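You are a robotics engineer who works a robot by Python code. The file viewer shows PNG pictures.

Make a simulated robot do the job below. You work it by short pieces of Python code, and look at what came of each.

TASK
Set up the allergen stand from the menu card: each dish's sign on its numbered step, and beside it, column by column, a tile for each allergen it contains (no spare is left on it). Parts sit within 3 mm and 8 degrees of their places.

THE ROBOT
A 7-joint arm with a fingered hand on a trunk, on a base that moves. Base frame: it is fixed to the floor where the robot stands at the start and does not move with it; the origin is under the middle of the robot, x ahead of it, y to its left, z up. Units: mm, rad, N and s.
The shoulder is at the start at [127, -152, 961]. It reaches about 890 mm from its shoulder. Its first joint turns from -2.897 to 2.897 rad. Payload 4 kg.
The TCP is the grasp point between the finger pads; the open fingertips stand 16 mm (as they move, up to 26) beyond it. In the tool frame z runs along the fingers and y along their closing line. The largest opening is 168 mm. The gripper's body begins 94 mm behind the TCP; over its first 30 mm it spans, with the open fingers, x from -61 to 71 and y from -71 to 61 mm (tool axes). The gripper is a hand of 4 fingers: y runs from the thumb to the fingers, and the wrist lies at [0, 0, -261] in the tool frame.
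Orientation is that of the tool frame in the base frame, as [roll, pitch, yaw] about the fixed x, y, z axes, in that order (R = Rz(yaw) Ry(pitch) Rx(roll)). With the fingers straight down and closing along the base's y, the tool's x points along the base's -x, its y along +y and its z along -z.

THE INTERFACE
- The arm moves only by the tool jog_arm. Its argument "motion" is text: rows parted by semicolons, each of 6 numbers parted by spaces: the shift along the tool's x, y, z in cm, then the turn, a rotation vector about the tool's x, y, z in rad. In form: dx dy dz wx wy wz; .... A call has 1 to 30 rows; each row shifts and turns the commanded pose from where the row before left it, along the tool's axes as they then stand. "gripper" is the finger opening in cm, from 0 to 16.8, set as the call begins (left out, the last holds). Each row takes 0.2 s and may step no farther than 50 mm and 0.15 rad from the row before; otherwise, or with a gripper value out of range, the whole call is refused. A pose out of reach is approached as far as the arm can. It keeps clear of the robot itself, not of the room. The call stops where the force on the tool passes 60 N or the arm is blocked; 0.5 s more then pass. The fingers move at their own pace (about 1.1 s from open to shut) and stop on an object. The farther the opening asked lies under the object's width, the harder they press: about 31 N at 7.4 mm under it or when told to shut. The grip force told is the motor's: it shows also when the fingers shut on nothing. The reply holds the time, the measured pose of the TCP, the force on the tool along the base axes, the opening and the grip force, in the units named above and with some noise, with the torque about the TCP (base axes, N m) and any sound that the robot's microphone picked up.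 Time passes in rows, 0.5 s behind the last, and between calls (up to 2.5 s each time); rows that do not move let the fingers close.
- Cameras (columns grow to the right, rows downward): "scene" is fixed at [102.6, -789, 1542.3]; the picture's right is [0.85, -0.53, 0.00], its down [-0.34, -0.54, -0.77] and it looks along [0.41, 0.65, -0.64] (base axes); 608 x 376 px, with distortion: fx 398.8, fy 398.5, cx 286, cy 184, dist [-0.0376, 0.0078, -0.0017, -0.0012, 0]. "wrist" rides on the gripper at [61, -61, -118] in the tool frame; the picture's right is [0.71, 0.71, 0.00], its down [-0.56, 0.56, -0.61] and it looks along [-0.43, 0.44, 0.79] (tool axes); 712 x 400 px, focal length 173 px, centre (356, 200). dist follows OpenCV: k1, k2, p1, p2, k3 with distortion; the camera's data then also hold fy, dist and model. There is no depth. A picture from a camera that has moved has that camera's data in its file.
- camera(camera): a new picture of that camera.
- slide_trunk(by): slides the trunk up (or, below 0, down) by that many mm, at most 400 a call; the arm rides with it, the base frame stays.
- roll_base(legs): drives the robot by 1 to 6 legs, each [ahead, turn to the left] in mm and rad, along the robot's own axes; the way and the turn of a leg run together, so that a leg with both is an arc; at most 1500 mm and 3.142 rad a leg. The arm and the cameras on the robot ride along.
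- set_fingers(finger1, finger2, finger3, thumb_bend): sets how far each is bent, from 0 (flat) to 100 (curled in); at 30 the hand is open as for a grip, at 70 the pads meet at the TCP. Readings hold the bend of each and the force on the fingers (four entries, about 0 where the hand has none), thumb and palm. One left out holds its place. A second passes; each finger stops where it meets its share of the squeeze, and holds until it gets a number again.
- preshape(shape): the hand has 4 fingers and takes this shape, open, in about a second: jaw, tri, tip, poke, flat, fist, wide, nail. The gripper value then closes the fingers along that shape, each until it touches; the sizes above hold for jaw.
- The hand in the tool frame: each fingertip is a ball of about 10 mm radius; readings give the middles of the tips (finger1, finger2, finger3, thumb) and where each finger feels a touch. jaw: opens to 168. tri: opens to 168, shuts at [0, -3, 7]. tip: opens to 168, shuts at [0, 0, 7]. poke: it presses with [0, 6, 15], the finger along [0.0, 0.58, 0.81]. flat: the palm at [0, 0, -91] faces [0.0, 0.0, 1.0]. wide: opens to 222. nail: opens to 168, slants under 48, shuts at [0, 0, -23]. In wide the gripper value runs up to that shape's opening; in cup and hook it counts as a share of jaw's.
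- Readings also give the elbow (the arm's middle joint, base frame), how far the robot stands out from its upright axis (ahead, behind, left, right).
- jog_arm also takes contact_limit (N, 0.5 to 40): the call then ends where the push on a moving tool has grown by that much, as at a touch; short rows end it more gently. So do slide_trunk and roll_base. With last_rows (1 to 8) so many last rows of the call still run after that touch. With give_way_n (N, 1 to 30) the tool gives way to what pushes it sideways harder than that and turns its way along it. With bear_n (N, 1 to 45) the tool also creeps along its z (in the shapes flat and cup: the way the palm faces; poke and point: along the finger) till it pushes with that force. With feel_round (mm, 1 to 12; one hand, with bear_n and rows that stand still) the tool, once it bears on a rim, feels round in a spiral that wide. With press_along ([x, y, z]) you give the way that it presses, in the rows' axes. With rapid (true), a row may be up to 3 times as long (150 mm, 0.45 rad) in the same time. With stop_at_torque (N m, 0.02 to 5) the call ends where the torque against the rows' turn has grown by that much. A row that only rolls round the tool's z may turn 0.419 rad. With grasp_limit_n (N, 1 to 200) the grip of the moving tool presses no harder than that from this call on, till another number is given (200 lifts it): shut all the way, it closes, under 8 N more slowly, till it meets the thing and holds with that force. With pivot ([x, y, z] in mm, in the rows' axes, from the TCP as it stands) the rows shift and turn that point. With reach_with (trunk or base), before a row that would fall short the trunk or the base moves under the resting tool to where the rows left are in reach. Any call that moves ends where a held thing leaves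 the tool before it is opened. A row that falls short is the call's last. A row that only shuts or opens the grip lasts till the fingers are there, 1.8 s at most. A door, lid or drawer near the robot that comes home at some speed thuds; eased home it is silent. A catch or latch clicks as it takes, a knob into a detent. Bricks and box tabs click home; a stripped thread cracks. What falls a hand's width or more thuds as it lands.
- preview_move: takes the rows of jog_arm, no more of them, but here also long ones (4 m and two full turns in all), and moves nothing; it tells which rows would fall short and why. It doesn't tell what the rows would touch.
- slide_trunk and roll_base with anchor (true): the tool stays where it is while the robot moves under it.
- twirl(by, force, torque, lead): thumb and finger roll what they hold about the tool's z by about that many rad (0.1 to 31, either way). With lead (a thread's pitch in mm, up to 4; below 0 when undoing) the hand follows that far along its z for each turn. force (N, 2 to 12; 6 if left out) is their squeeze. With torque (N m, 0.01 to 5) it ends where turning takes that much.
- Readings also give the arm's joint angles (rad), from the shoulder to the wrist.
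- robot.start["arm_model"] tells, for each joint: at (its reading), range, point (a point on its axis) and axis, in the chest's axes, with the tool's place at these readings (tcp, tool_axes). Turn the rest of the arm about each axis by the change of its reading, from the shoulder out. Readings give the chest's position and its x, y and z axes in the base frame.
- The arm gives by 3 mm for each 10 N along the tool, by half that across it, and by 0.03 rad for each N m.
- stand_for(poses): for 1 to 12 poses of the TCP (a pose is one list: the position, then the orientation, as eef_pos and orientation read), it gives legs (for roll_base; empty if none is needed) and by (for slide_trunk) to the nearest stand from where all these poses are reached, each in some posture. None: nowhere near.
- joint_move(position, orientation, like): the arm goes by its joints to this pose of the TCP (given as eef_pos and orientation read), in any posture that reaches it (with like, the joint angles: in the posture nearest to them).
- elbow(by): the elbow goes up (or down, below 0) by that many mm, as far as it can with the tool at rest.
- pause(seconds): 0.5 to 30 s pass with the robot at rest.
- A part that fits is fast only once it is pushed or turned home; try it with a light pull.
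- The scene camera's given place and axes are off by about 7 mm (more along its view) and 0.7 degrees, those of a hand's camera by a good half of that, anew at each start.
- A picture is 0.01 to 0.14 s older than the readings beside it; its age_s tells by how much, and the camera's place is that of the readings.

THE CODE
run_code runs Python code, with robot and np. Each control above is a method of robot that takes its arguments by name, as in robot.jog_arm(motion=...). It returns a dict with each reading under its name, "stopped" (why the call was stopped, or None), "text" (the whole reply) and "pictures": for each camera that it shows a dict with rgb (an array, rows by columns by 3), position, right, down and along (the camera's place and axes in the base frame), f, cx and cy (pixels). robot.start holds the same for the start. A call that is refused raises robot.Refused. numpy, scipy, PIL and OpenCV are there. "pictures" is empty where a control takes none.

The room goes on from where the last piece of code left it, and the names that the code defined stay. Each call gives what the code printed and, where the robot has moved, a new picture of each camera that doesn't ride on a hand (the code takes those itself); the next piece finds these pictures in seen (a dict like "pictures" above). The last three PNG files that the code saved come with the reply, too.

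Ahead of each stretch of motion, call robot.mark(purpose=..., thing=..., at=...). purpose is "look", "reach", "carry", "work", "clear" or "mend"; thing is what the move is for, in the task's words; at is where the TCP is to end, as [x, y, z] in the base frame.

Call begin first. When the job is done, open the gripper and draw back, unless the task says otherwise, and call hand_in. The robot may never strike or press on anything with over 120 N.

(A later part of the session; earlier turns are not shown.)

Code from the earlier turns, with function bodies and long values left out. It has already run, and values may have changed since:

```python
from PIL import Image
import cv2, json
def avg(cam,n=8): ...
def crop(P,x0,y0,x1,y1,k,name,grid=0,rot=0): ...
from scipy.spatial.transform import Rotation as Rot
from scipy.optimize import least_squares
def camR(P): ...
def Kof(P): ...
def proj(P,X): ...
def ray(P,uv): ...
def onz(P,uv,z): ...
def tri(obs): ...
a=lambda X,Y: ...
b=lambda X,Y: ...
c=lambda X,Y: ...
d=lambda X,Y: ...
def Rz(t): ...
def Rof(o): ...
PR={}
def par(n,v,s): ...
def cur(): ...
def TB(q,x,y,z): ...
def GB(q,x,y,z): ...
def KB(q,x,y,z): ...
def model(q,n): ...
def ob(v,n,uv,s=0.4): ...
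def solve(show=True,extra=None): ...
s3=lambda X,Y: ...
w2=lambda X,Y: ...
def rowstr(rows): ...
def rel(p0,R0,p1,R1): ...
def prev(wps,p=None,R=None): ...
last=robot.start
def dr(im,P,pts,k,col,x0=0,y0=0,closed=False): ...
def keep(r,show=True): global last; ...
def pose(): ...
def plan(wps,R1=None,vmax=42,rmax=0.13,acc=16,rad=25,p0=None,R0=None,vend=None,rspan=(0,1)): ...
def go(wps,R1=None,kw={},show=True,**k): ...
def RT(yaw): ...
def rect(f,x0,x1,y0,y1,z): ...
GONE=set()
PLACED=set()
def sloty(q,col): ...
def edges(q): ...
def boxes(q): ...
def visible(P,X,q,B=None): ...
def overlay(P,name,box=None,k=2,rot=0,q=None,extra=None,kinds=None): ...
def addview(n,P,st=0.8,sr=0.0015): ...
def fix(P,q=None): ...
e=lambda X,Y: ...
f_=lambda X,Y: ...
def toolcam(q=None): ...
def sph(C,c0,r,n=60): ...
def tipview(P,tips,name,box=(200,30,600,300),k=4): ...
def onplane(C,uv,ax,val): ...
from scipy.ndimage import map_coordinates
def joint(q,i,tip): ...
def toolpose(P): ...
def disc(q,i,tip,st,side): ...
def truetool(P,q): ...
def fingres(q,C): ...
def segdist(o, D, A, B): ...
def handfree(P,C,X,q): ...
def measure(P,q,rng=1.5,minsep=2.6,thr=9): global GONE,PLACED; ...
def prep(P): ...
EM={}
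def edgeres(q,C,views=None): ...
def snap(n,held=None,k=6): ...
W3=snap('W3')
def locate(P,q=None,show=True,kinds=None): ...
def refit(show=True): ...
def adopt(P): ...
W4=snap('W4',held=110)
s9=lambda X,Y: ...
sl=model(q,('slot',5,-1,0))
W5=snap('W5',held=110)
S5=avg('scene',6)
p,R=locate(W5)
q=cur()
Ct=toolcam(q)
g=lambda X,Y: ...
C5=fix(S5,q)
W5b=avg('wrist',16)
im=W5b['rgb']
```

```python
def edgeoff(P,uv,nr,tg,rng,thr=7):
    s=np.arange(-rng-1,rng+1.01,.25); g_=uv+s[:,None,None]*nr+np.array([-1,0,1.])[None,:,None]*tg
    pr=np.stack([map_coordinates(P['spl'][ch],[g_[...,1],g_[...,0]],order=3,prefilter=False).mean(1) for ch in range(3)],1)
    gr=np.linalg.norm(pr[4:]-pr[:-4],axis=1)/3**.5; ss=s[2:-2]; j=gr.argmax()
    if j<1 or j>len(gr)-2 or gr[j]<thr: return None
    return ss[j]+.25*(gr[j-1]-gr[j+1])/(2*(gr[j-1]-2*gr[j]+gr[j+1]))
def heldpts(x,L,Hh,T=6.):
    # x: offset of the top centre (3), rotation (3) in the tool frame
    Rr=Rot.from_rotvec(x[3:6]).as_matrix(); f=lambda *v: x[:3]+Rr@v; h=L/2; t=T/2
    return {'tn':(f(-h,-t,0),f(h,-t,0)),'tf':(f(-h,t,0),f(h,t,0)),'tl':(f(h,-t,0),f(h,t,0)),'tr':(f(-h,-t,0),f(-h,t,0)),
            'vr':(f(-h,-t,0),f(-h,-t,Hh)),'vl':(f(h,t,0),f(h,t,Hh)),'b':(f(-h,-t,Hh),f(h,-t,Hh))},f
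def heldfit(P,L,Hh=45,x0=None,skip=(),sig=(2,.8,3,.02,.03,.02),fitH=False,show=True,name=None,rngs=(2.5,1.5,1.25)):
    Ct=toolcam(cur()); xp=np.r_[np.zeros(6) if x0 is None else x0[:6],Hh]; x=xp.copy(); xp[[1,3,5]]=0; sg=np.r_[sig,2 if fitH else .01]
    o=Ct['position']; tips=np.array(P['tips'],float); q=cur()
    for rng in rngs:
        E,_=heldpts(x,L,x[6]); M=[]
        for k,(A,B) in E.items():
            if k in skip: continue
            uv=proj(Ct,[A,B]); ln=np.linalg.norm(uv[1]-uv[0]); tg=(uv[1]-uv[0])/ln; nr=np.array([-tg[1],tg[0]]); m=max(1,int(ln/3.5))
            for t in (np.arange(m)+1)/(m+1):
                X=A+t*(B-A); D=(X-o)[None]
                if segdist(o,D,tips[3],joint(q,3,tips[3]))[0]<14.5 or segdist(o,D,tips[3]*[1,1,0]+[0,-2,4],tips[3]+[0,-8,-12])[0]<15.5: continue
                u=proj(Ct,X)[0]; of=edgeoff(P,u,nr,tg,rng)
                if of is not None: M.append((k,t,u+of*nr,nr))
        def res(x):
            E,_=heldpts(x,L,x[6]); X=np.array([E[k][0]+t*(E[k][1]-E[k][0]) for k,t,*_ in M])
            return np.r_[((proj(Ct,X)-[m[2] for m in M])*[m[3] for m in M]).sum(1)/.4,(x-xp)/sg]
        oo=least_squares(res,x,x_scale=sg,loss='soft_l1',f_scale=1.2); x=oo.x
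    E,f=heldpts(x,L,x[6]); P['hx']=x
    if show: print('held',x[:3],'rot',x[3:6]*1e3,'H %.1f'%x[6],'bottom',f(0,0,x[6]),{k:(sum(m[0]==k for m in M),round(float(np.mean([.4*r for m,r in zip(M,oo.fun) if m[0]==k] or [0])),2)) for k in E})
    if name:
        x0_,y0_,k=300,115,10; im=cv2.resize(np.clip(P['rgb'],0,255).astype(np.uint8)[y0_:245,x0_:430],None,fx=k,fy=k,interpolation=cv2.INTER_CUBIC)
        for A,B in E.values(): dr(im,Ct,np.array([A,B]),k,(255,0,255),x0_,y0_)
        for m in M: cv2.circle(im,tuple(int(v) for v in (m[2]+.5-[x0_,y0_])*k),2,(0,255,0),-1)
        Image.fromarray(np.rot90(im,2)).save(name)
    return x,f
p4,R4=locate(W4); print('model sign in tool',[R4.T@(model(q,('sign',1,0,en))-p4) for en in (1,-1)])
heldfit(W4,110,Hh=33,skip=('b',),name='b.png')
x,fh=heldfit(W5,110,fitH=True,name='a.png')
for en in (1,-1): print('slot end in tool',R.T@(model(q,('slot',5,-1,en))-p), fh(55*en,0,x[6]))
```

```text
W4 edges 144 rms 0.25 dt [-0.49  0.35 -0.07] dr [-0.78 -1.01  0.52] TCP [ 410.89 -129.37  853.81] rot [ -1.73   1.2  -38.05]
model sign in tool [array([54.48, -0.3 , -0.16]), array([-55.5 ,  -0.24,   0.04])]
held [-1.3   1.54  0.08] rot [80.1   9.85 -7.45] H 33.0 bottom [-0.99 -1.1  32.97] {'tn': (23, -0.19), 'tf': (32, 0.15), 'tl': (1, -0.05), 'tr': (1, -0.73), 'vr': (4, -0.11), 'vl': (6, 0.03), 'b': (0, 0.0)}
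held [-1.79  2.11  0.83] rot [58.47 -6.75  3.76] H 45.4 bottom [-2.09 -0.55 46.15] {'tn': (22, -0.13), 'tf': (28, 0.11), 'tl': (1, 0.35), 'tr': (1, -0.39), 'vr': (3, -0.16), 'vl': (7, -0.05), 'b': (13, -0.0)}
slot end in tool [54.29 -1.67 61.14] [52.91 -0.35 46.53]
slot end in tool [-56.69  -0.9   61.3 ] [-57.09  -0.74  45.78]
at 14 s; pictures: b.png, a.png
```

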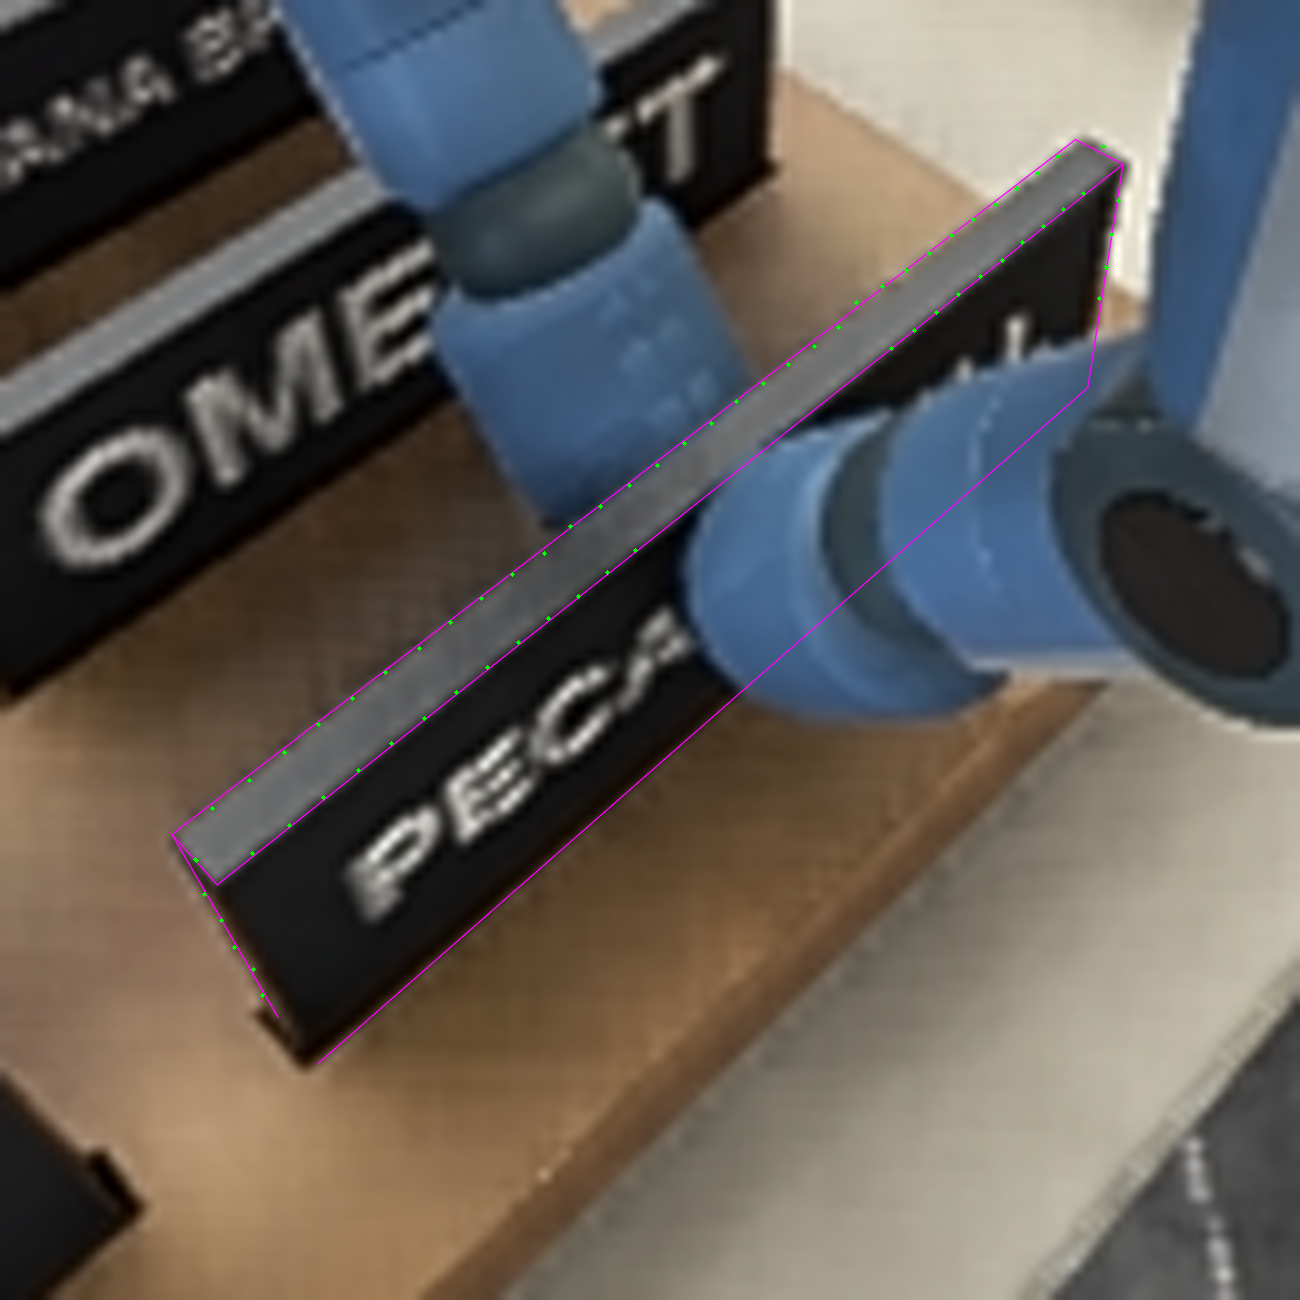

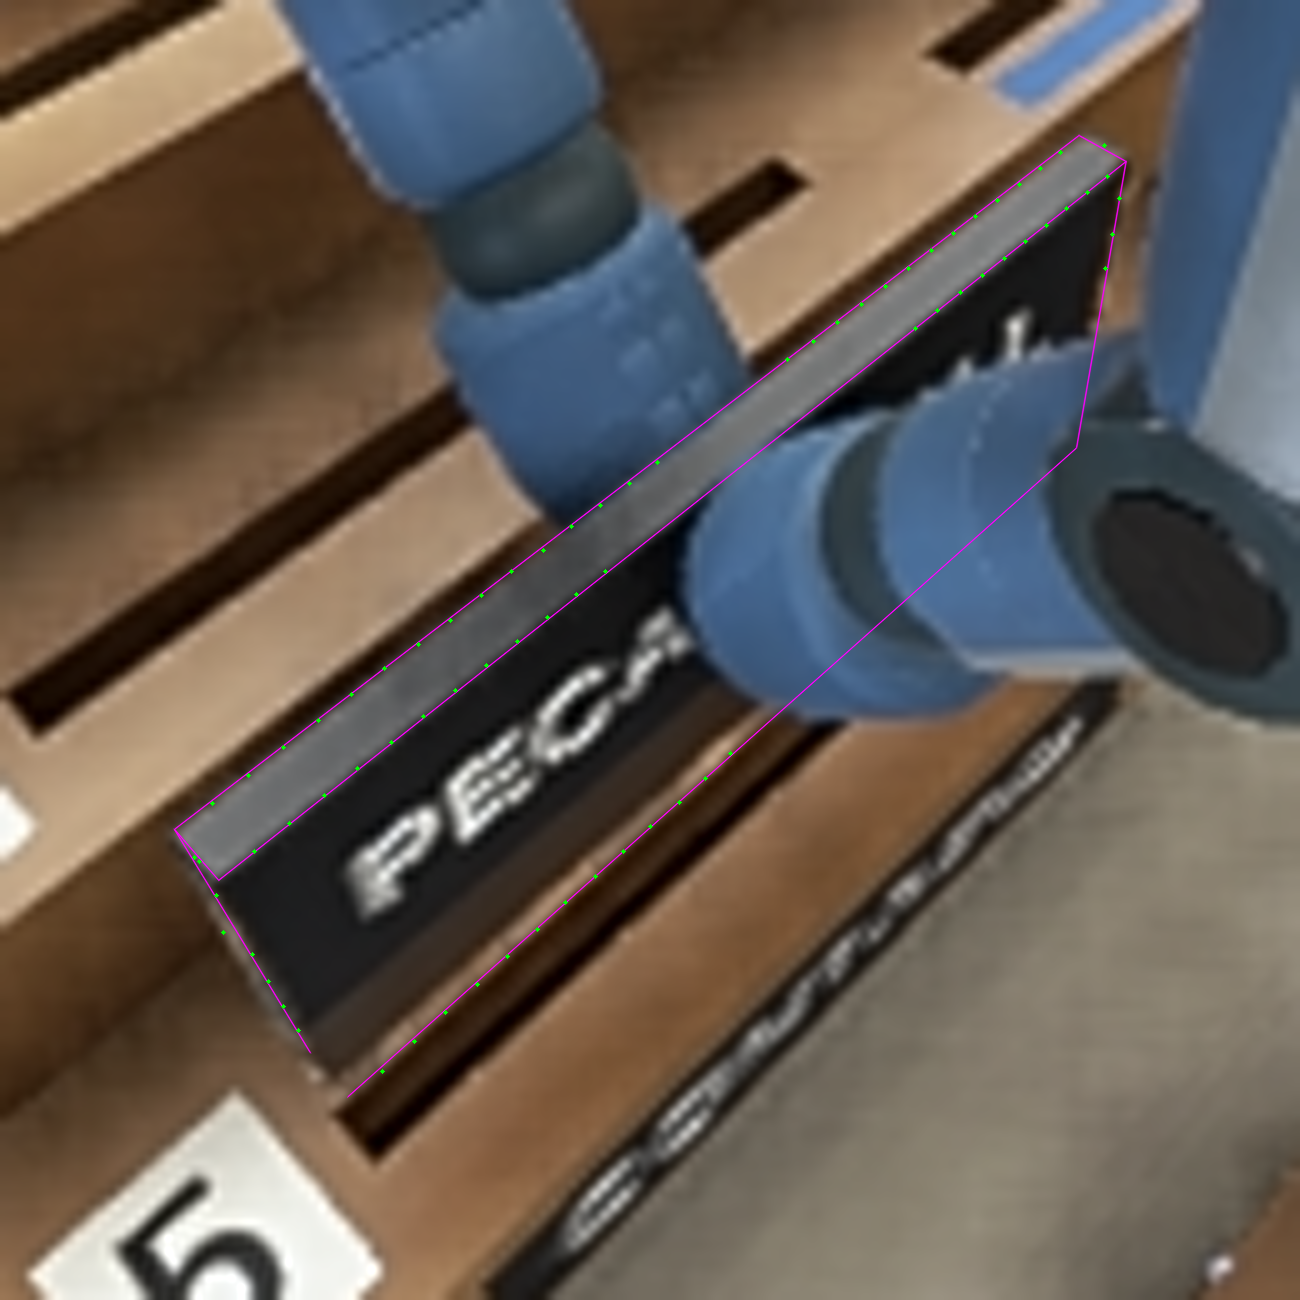

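```python
rk=model(q,('sign',1,0,0))-[0,0,q['gh']]
OFF=Rz(q['gyaw']).T@(p4-rk); ROFF=Rz(q['gyaw']).T@R4; print(OFF)
def want(st,cl,h): return model(q,('slot',st,cl,0))+Rz(q['kyaw'])@(OFF*[1,1,0])+[0,0,h], Rz(q['kyaw'])@ROFF
t,Rt=want(5,-1,47.5)
go([t],Rt,p0=p,R0=R,vmax=8,acc=6); print(last['bend'],last['fingertips'])
W6=snap('W6',held=110); p,R=locate(W6); print('err',t-p,Rot.from_matrix(Rt@R.T).as_rotvec()*1e3)
crop((W6['rgb']/255)**.7*255,300,115,430,245,10,'a.png',10,rot=2)
```

```text
[ 0.27  0.51 32.94]
t 15.0 p [613.0, 46.1, 883.0] o [-3.141, -0.003, 1.548] F [0.1, 0.2, -0.7] w 2.3 gf 14.2 ff [0.0, 13.1, 0.0, 0.0, 13.1, 0.0]   
[26.0, 70.0, 27.0, 69.0] [[98.4, 0.1, 4.9], [0.1, 9.8, 6.2], [-97.1, 0.0, 5.2], [0.3, -8.6, 5.7]]
W6 edges 331 rms 0.38 dt [ 0.62  0.17 -0.1 ] dr [-1.25  0.27 -1.51] TCP [613.45  46.38 883.41] rot [  3.04   1.4  -24.14]
err [-0.49  0.6   0.06] [-4.79 -0.15 -2.68]
at 15 s; pictures: scene, a.png
```

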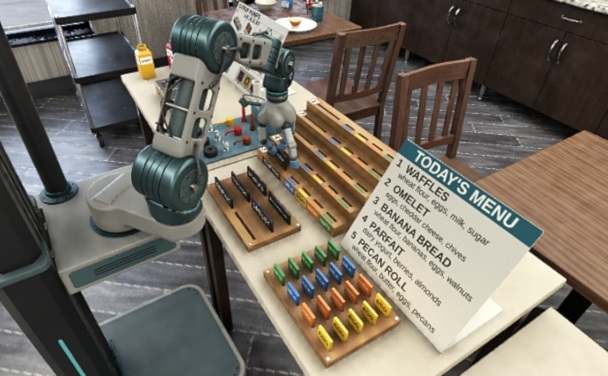

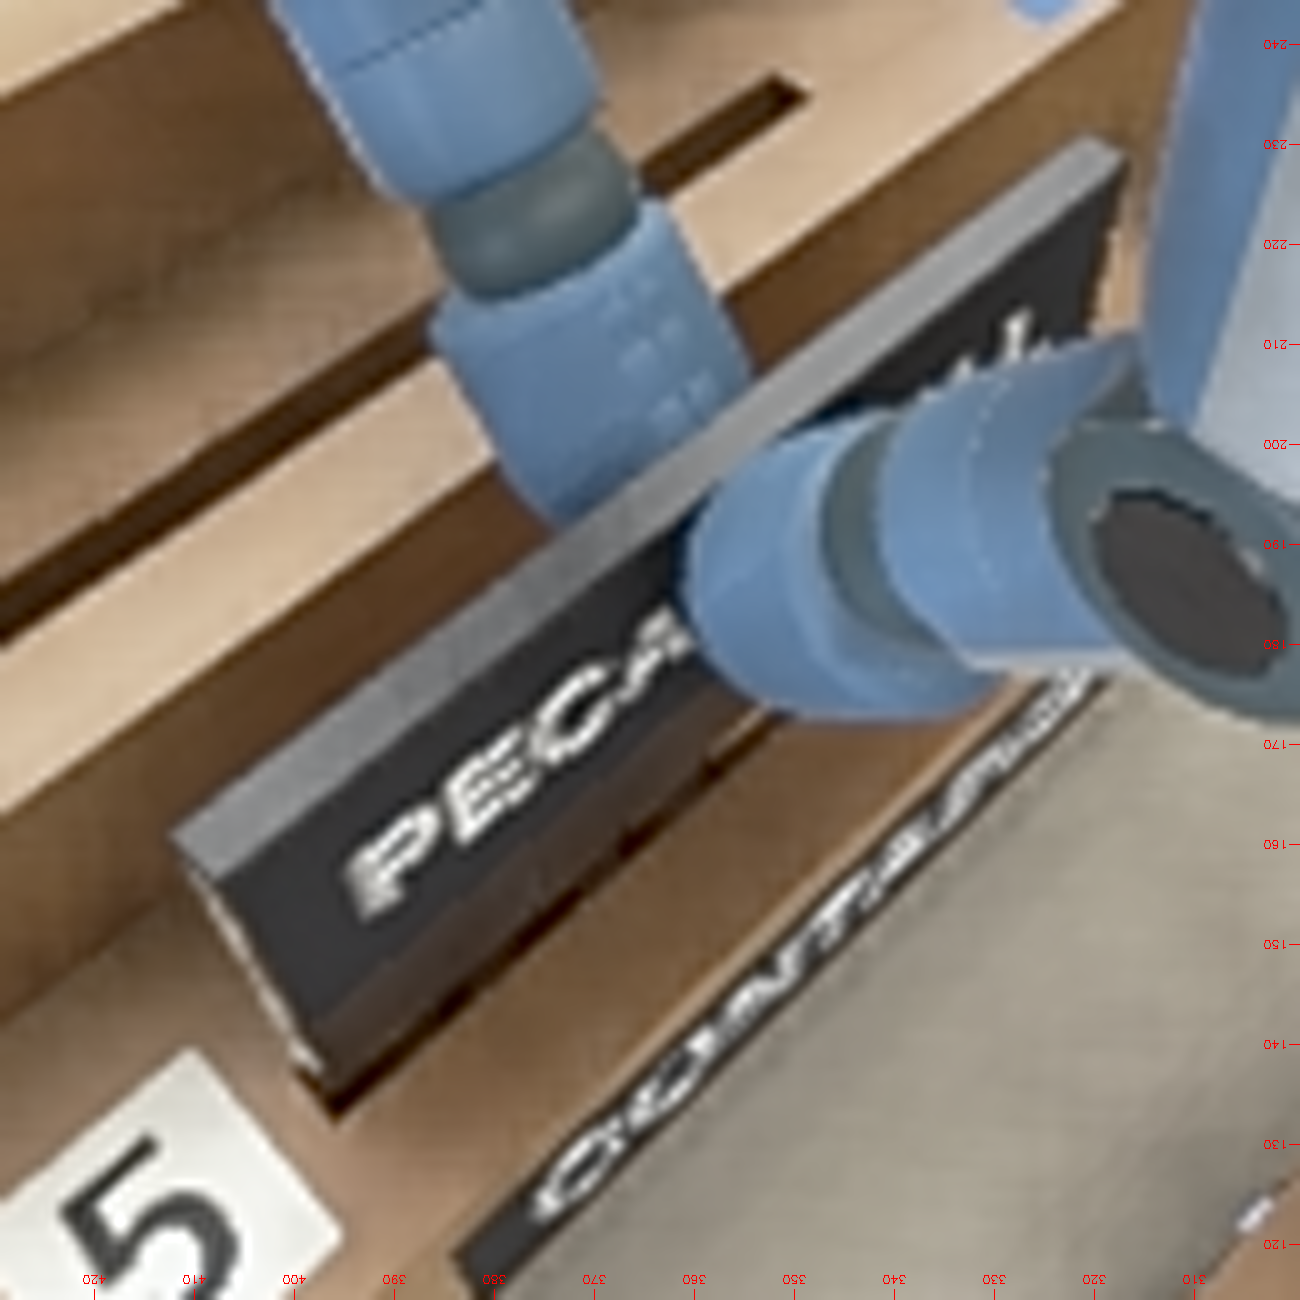

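```python
def insert(p,R,t,Rt,ztarget,lim=3,step=3):
    rows=[]; t1=np.array([t[0],t[1],p[2]-0.8]); rows.append(rel(p,R,t1,Rt)); n=int(np.ceil((t1[2]-ztarget)/step)); 
    for i in range(n): rows.append(np.r_[Rt.T@[0,0,-(t1[2]-ztarget)/n/10],0,0,0])
    return keep(robot.jog_arm(motion=rowstr(rows),contact_limit=lim))
insert(p,R,t,Rt,sl[2]+38.3); print(last['touch'],last['torque'])
W7=snap('W7',held=110); p,R=locate(W7); print(p-model(q,('slot',5,-1,0)))
crop((W7['rgb']/255)**.7*255,300,115,430,245,10,'a.png',10,rot=2)
```

```text
t 16.3 p [612.8, 46.1, 875.5] o [-3.137, 0.004, 1.547] F [-0.8, 0.1, -0.7] w 2.3 gf 13.8 ff [0.1, 13.2, 0.1, 0.0, 12.9, 0.0]   
[None, [-0.5, 3.0, 7.0], None, [-0.5, -3.1, 5.3]] [0.01, -0.02, -0.03]
W7 edges 325 rms 0.36 dt [1.51 0.95 1.44] dr [0.39 1.11 0.47] TCP [612.46  47.35 874.19] rot [ -4.67   7.34 -24.09]
[-0.21  0.88 38.23]
at 16 s; pictures: scene, a.png
```

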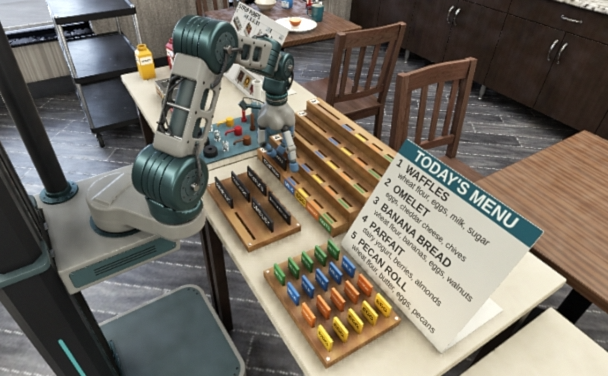

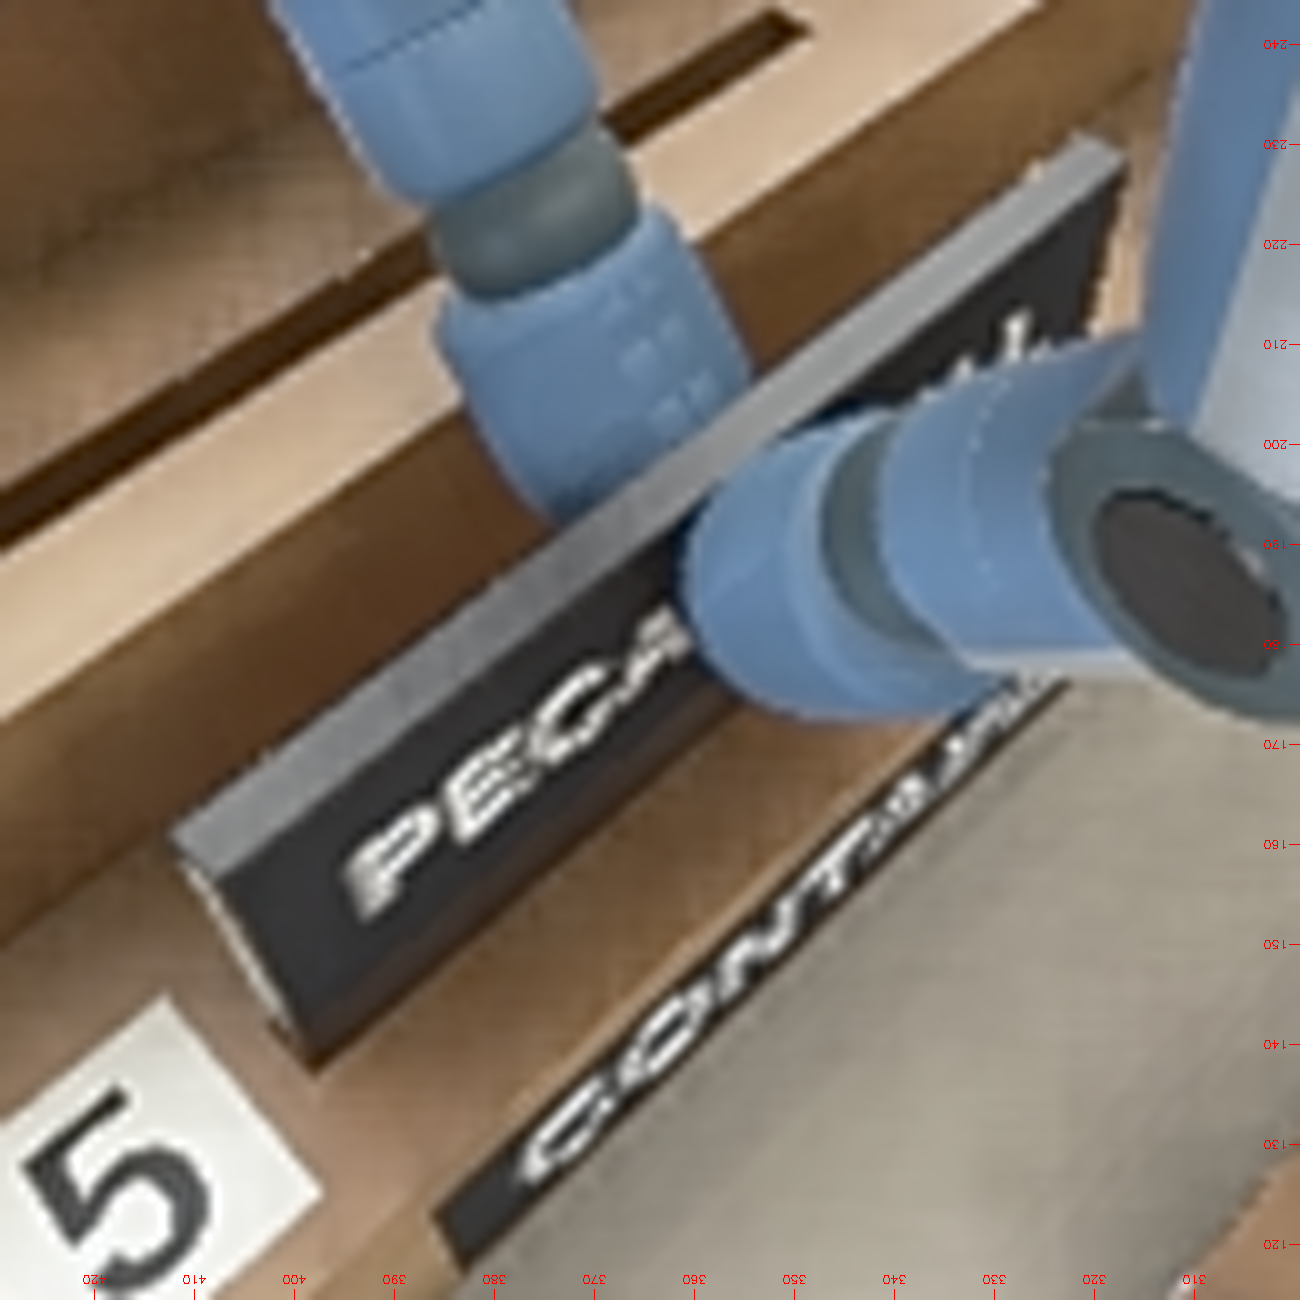

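```python
robot.mark(purpose='clear',thing='PECAN ROLL sign',at=[float(x) for x in p+[0,0,40]])
keep(robot.jog_arm(motion='0 0 0 0 0 0',gripper=1.1)); print(last['text'])
PLACED.add((5,-1))
W8=snap('W8'); p,R=locate(W8)
x,fh=heldfit(W8,110,Hh=33,x0=[0,0,5,0,0,0],skip=('b','vl'),sig=(1,.5,3,.02,.03,.02),name='a.png')
print('top rel. slot',Rz(q['kyaw']).T@(p+R@x[:3]-model(q,('slot',5,-1,0))))
```

```text
t 17.7 p [613.0, 45.9, 876.0] o [-3.137, 0.004, 1.547] F [0.5, -0.5, -0.4] w 12.0 gf 0.1 ff [0.1, 0.1, 0.1, 0.0, 0.0, 0.0]   
time_s: 17.7
eef_pos: [613.0, 45.9, 876.0]
orientation: [-3.137, 0.004, 1.547]
ft_force: [0.5, -0.5, -0.4]
mean force: [-0.1, 0.16, -0.3]
torque: [0.0, 0.04, 0.02]
width: 12.0
gripper_force: 0.1
shape: tip
bend: [10.0, 68.0, 9.0, 67.0]
finger forces: [0.1, 0.1, 0.1, 0.0, 0.0, 0.0]
fingertips: [[119.1, 0.3, -8.9], [-0.3, 13.8, 6.0], [-119.1, -0.4, -8.4], [-0.2, -14.7, 5.9]]
joint angles: [0.97, -1.445, 0.454, 1.707, 0.003, 0.986, 0.496]
elbow: [382.3, -68.8, 1264.2]
joints allow a turn about the tool's z of: [2.443, -3.491]
trunk travel left (down, up): [-526.0, 64.0]
robot x, y, heading: [100.2, 3.3, 0.0]
stands out: [579.0, 255.0, 267.0, 267.0]
chest position: [99.5, -0.1, 1046.2]
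chest axes: [[1.0, 0.0, 0.0], [0.0, 1.0, 0.0], [0.0, 0.0, 1.0]]
W8 edges 341 rms 0.38 dt [1.36 0.91 1.45] dr [0.94 0.74 0.44] TCP [612.68  47.21 874.71] rot [ -4.41   6.21 -23.93]
held [-1.17  0.64  6.38] rot [18.68 11.44 -3.78] H 33.0 bottom [-0.79  0.03 39.37] {'tn': (22, -0.16), 'tf': (31, 0.12), 'tl': (1, -0.1), 'tr': (1, -0.36), 'vr': (3, -0.19), 'vl': (0, 0.0), 'b': (0, 0.0)}
top rel. slot [ 0.59 -0.46 32.37]
at 18 s; pictures: scene, a.png
```

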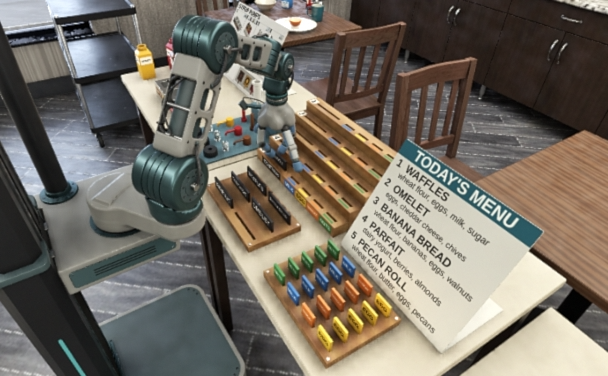

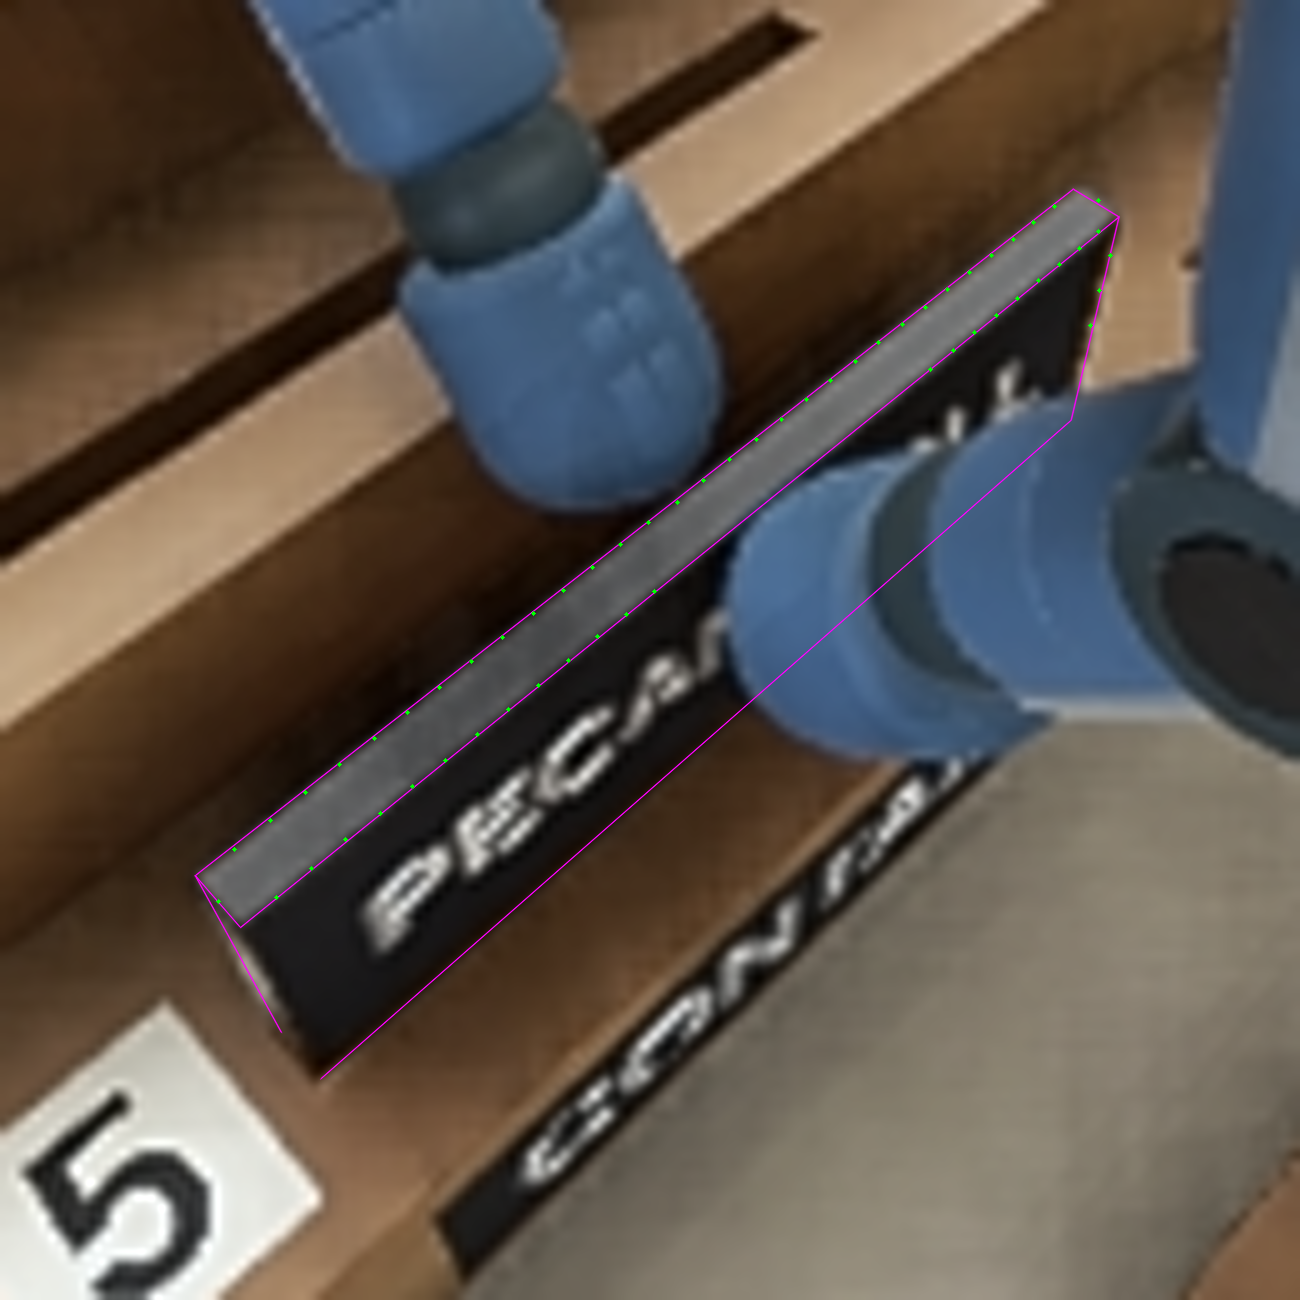

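```python
NV=[8]
def look(held=None,show=True):
    NV[0]+=1; P=snap(f'W{NV[0]}',held=held); p,R=locate(P,show=show); ALL[P['name']]=P; return P,p,R
ALL={P['name']:P for P in (W3,W4,W5,W6,W7,W8)}
def fl(v): return [round(float(x),1) for x in v]
def gochk(wps,R1,p0,R0,kw={},**k):
    rows=plan(wps,R1,p0=p0,R0=R0,**k); assert len(rows)<=30,len(rows)
    t=robot.preview_move(motion=rowstr(rows))['text']
    if not t.startswith('every row'): raise Exception(t)
    return keep(robot.jog_arm(motion=rowstr(rows),**kw))
def part(n): 
    q=cur(); return model(q,n+(0,)),(q['gyaw'] if n[0]=='sign' else q['tyaw'])
def reach(n,thing,p,R,zc,R1=None,kw={},via=None,hov=24):
    t,yaw=part(n); robot.mark(purpose='reach',thing=thing,at=fl(t))
    wps=[[p[0],p[1],zc]]+(via or [])+[[t[0],t[1],min(zc,t[2]+60)],t+[0,0,hov]]
    gochk(wps,RT(yaw) if R1 is None else R1,p,R,kw=kw,rspan=(.12,.9),vmax=45,acc=15)
    return look()
t,yaw=part(('sign',0,0)); print(t, prev([(t+[0,0,50],RT(yaw)),(t+[0,0,-1],RT(yaw))])['text'])
P,p,R=reach(('sign',0,0),'PARFAIT sign',p,R,912)
print(last['bend'],last['joint angles'],t-p)
overlay(P,'w.png',(270,80,510,280),5,rot=2,q=P['q'])
```

```text
[415.4   -1.8  853.87] every row is in reach
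fingertips at the last pose, as now bent (base frame): [[420.0, 118.0, 860.0], [429.0, -2.0, 846.0], [411.0, -121.0, 861.0], [400.0, 0.0, 846.0]]
t 19.9 p [414.7, -2.4, 877.1] o [3.14, -0.001, 1.537] F [0.0, 1.1, -0.2] w 12.1 gf 0.1 ff [0.1, 0.1, 0.0, 0.1, 0.0, 0.0]   
W9 edges 89 rms 0.36 dt [ 0.78 -0.95 -0.13] dr [-0.36  0.84  0.15] TCP [413.88  -2.2  877.41] rot [  0.26  -0.1  -32.84]
[5.0, 68.0, 5.0, 67.0] [1.22, -1.883, -0.082, 2.396, 0.002, 0.827, 0.695] [  1.53   0.41 -23.54]
at 20 s; pictures: scene, w.png
```

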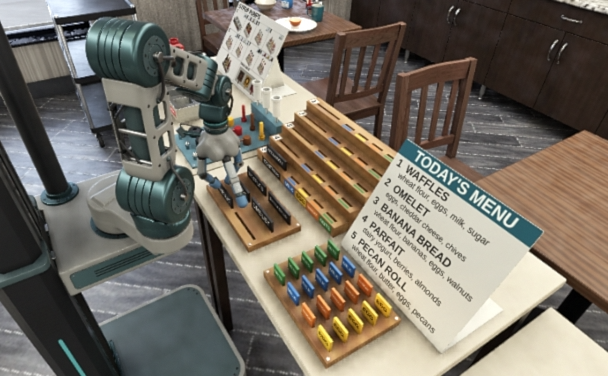

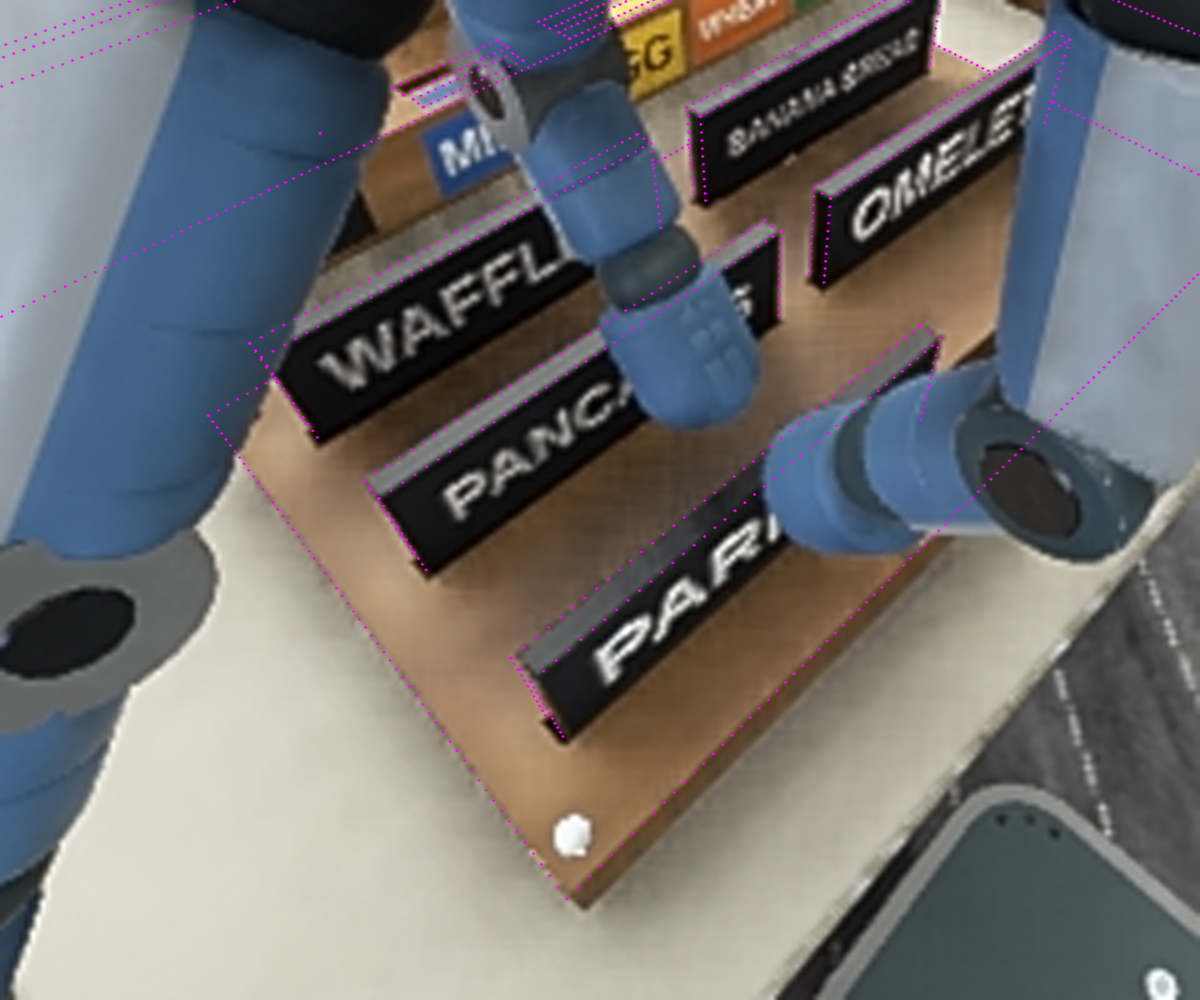

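```python
def down(n,p,R,dz=-0.3,dx=-0.6,R1=None):
    t,yaw=part(n); t=t+Rz(yaw)@[dx,0,dz]; R1=RT(yaw) if R1 is None else R1
    return go([[t[0],t[1],p[2]-9],t],R1,p0=p,R0=R,rspan=(0,.4),vmax=12,acc=9,vend=6,rad=4)
down(('sign',0,0),p,R)
keep(robot.set_fingers(finger2=76,thumb_bend=76)); print(last['text'])
GONE.add(('sign',0,0))
P,p,R=look(held=110)
t,yaw=part(('sign',0,0)); print('TCP-top',Rz(yaw).T@(p-t))
x,fh=heldfit(P,110,Hh=33,skip=('b','vl'),sig=(1,.5,3,.02,.03,.02),name='a.png')
```

```text
t 21.2 p [415.5, -1.5, 855.9] o [3.139, 0.0, 1.528] F [-0.5, 0.2, 0.1] w 12.1 gf 0.0 ff [0.0, 0.0, 0.1, 0.0, 0.0, 0.0]   
t 22.3 p [415.7, -1.3, 856.0] o [3.139, 0.0, 1.528] F [-0.8, 0.2, 0.5] w 110.3 gf 6.9 ff [0.0, 6.6, 0.0, 0.0, 6.9, 0.0]   
time_s: 22.3
eef_pos: [415.7, -1.3, 856.0]
orientation: [3.139, 0.0, 1.528]
ft_force: [-0.8, 0.2, 0.5]
mean force: [-0.28, -0.01, -0.24]
torque: [0.02, 0.02, 0.02]
width: 110.3
gripper_force: 6.9
shape: fingers
bend: [5.0, 69.0, 5.0, 72.0]
finger forces: [0.0, 6.6, 0.0, 0.0, 6.9, 0.0]
fingertips: [[124.3, -0.6, -11.5], [0.6, 13.0, 6.1], [-123.8, 0.6, -11.8], [0.5, -7.0, 5.0]]
touch: [-, [-0.2, 5.9, 5.5], -, [0.6, 0.5, 6.0]]
joint angles: [1.297, -1.941, 0.028, 2.374, 0.0, 0.738, 0.686]
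elbow: [237.9, -135.4, 1304.1]
trunk travel left (down, up): [-526.0, 64.0]
robot x, y, heading: [100.2, 3.3, 0.0]
stands out: [381.0, 255.0, 267.0, 267.0]
chest position: [100.5, -0.8, 1041.6]
chest axes: [[1.0, 0.0, 0.0], [0.0, 1.0, 0.0], [0.0, 0.0, 1.0]]
W10 edges 71 rms 0.51 dt [-0.47  1.    0.29] dr [-0.06  0.37  3.18] TCP [414.83  -1.87 854.52] rot [  0.32   0.8  -39.94]
TCP-top [-0.57 -0.1   0.65]
held [-0.74  0.25  3.83] rot [23.01 -7.96  3.91] H 33.0 bottom [-1.   -0.51 36.82] {'tn': (11, -0.19), 'tf': (22, 0.05), 'tl': (1, -0.13), 'tr': (1, 0.65), 'vr': (1, 0.93), 'vl': (0, 0.0), 'b': (0, 0.0)}
at 22 s; pictures: scene, a.png
```

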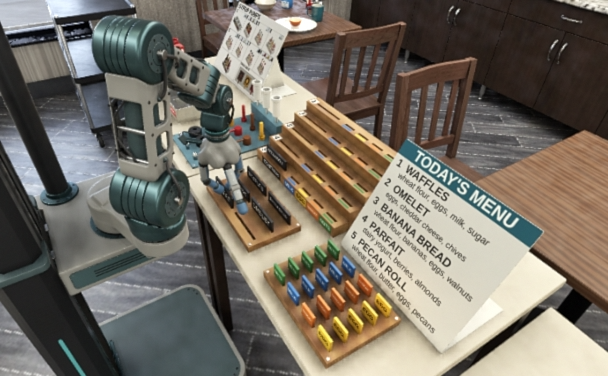

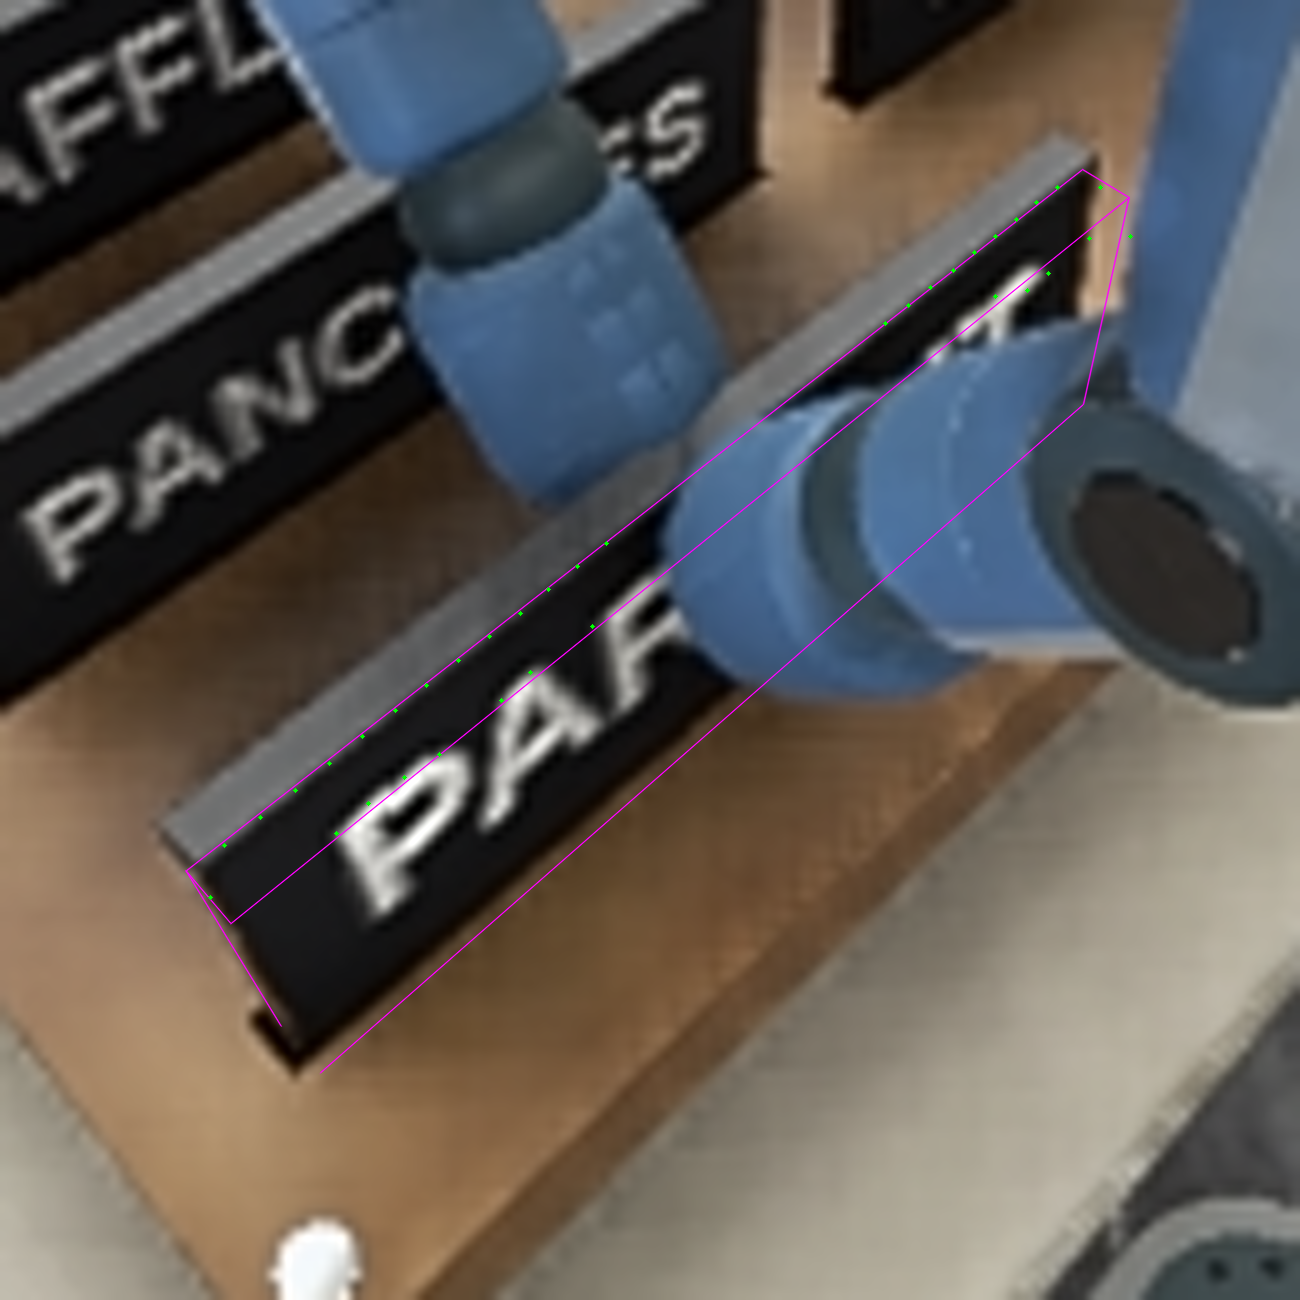

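```python
robot.mark(purpose='mend',thing='PARFAIT sign',at=fl(p))
keep(robot.set_fingers(finger2=70.3,thumb_bend=70.3)); print(last['bend'],last['fingertips'],last.get('touch'))
P,p,R=look(held=110)
t,yaw=part(('sign',0,0)); print('TCP-top',Rz(yaw).T@(p-t))
x,fh=heldfit(P,110,Hh=33,x0=[0,1,0,0,0,0],skip=('b','vl'),sig=(1,1,1,.02,.03,.02),name='a.png')
```

```text
t 23.6 p [415.6, -1.4, 856.0] o [3.139, 0.0, 1.528] F [-1.1, -0.2, -0.3] w 110.3 gf 3.1 ff [0.0, 2.7, 0.0, 0.0, 3.8, 0.0]   
[5.0, 67.0, 5.0, 74.0] [[124.3, -0.6, -11.5], [0.4, 14.0, 9.2], [-123.8, 0.6, -11.8], [0.5, -7.0, 5.0]] [None, [0.3, 7.0, 8.3], None, [-0.2, 0.1, 5.1]]
W11 edges 72 rms 0.53 dt [-0.53  1.16  0.36] dr [-0.57 -0.22  2.7 ] TCP [414.84  -1.96 854.54] rot [  0.9    0.59 -39.76]
TCP-top [-0.56 -0.18  0.67]
held [-0.51  1.43  4.42] rot [ 15.67  51.24 -32.4 ] H 33.0 bottom [ 1.18  0.88 37.38] {'tn': (12, -0.14), 'tf': (21, 0.11), 'tl': (2, -0.12), 'tr': (0, 0.0), 'vr': (2, -0.23), 'vl': (0, 0.0), 'b': (0, 0.0)}
at 24 s; pictures: scene, a.png
```

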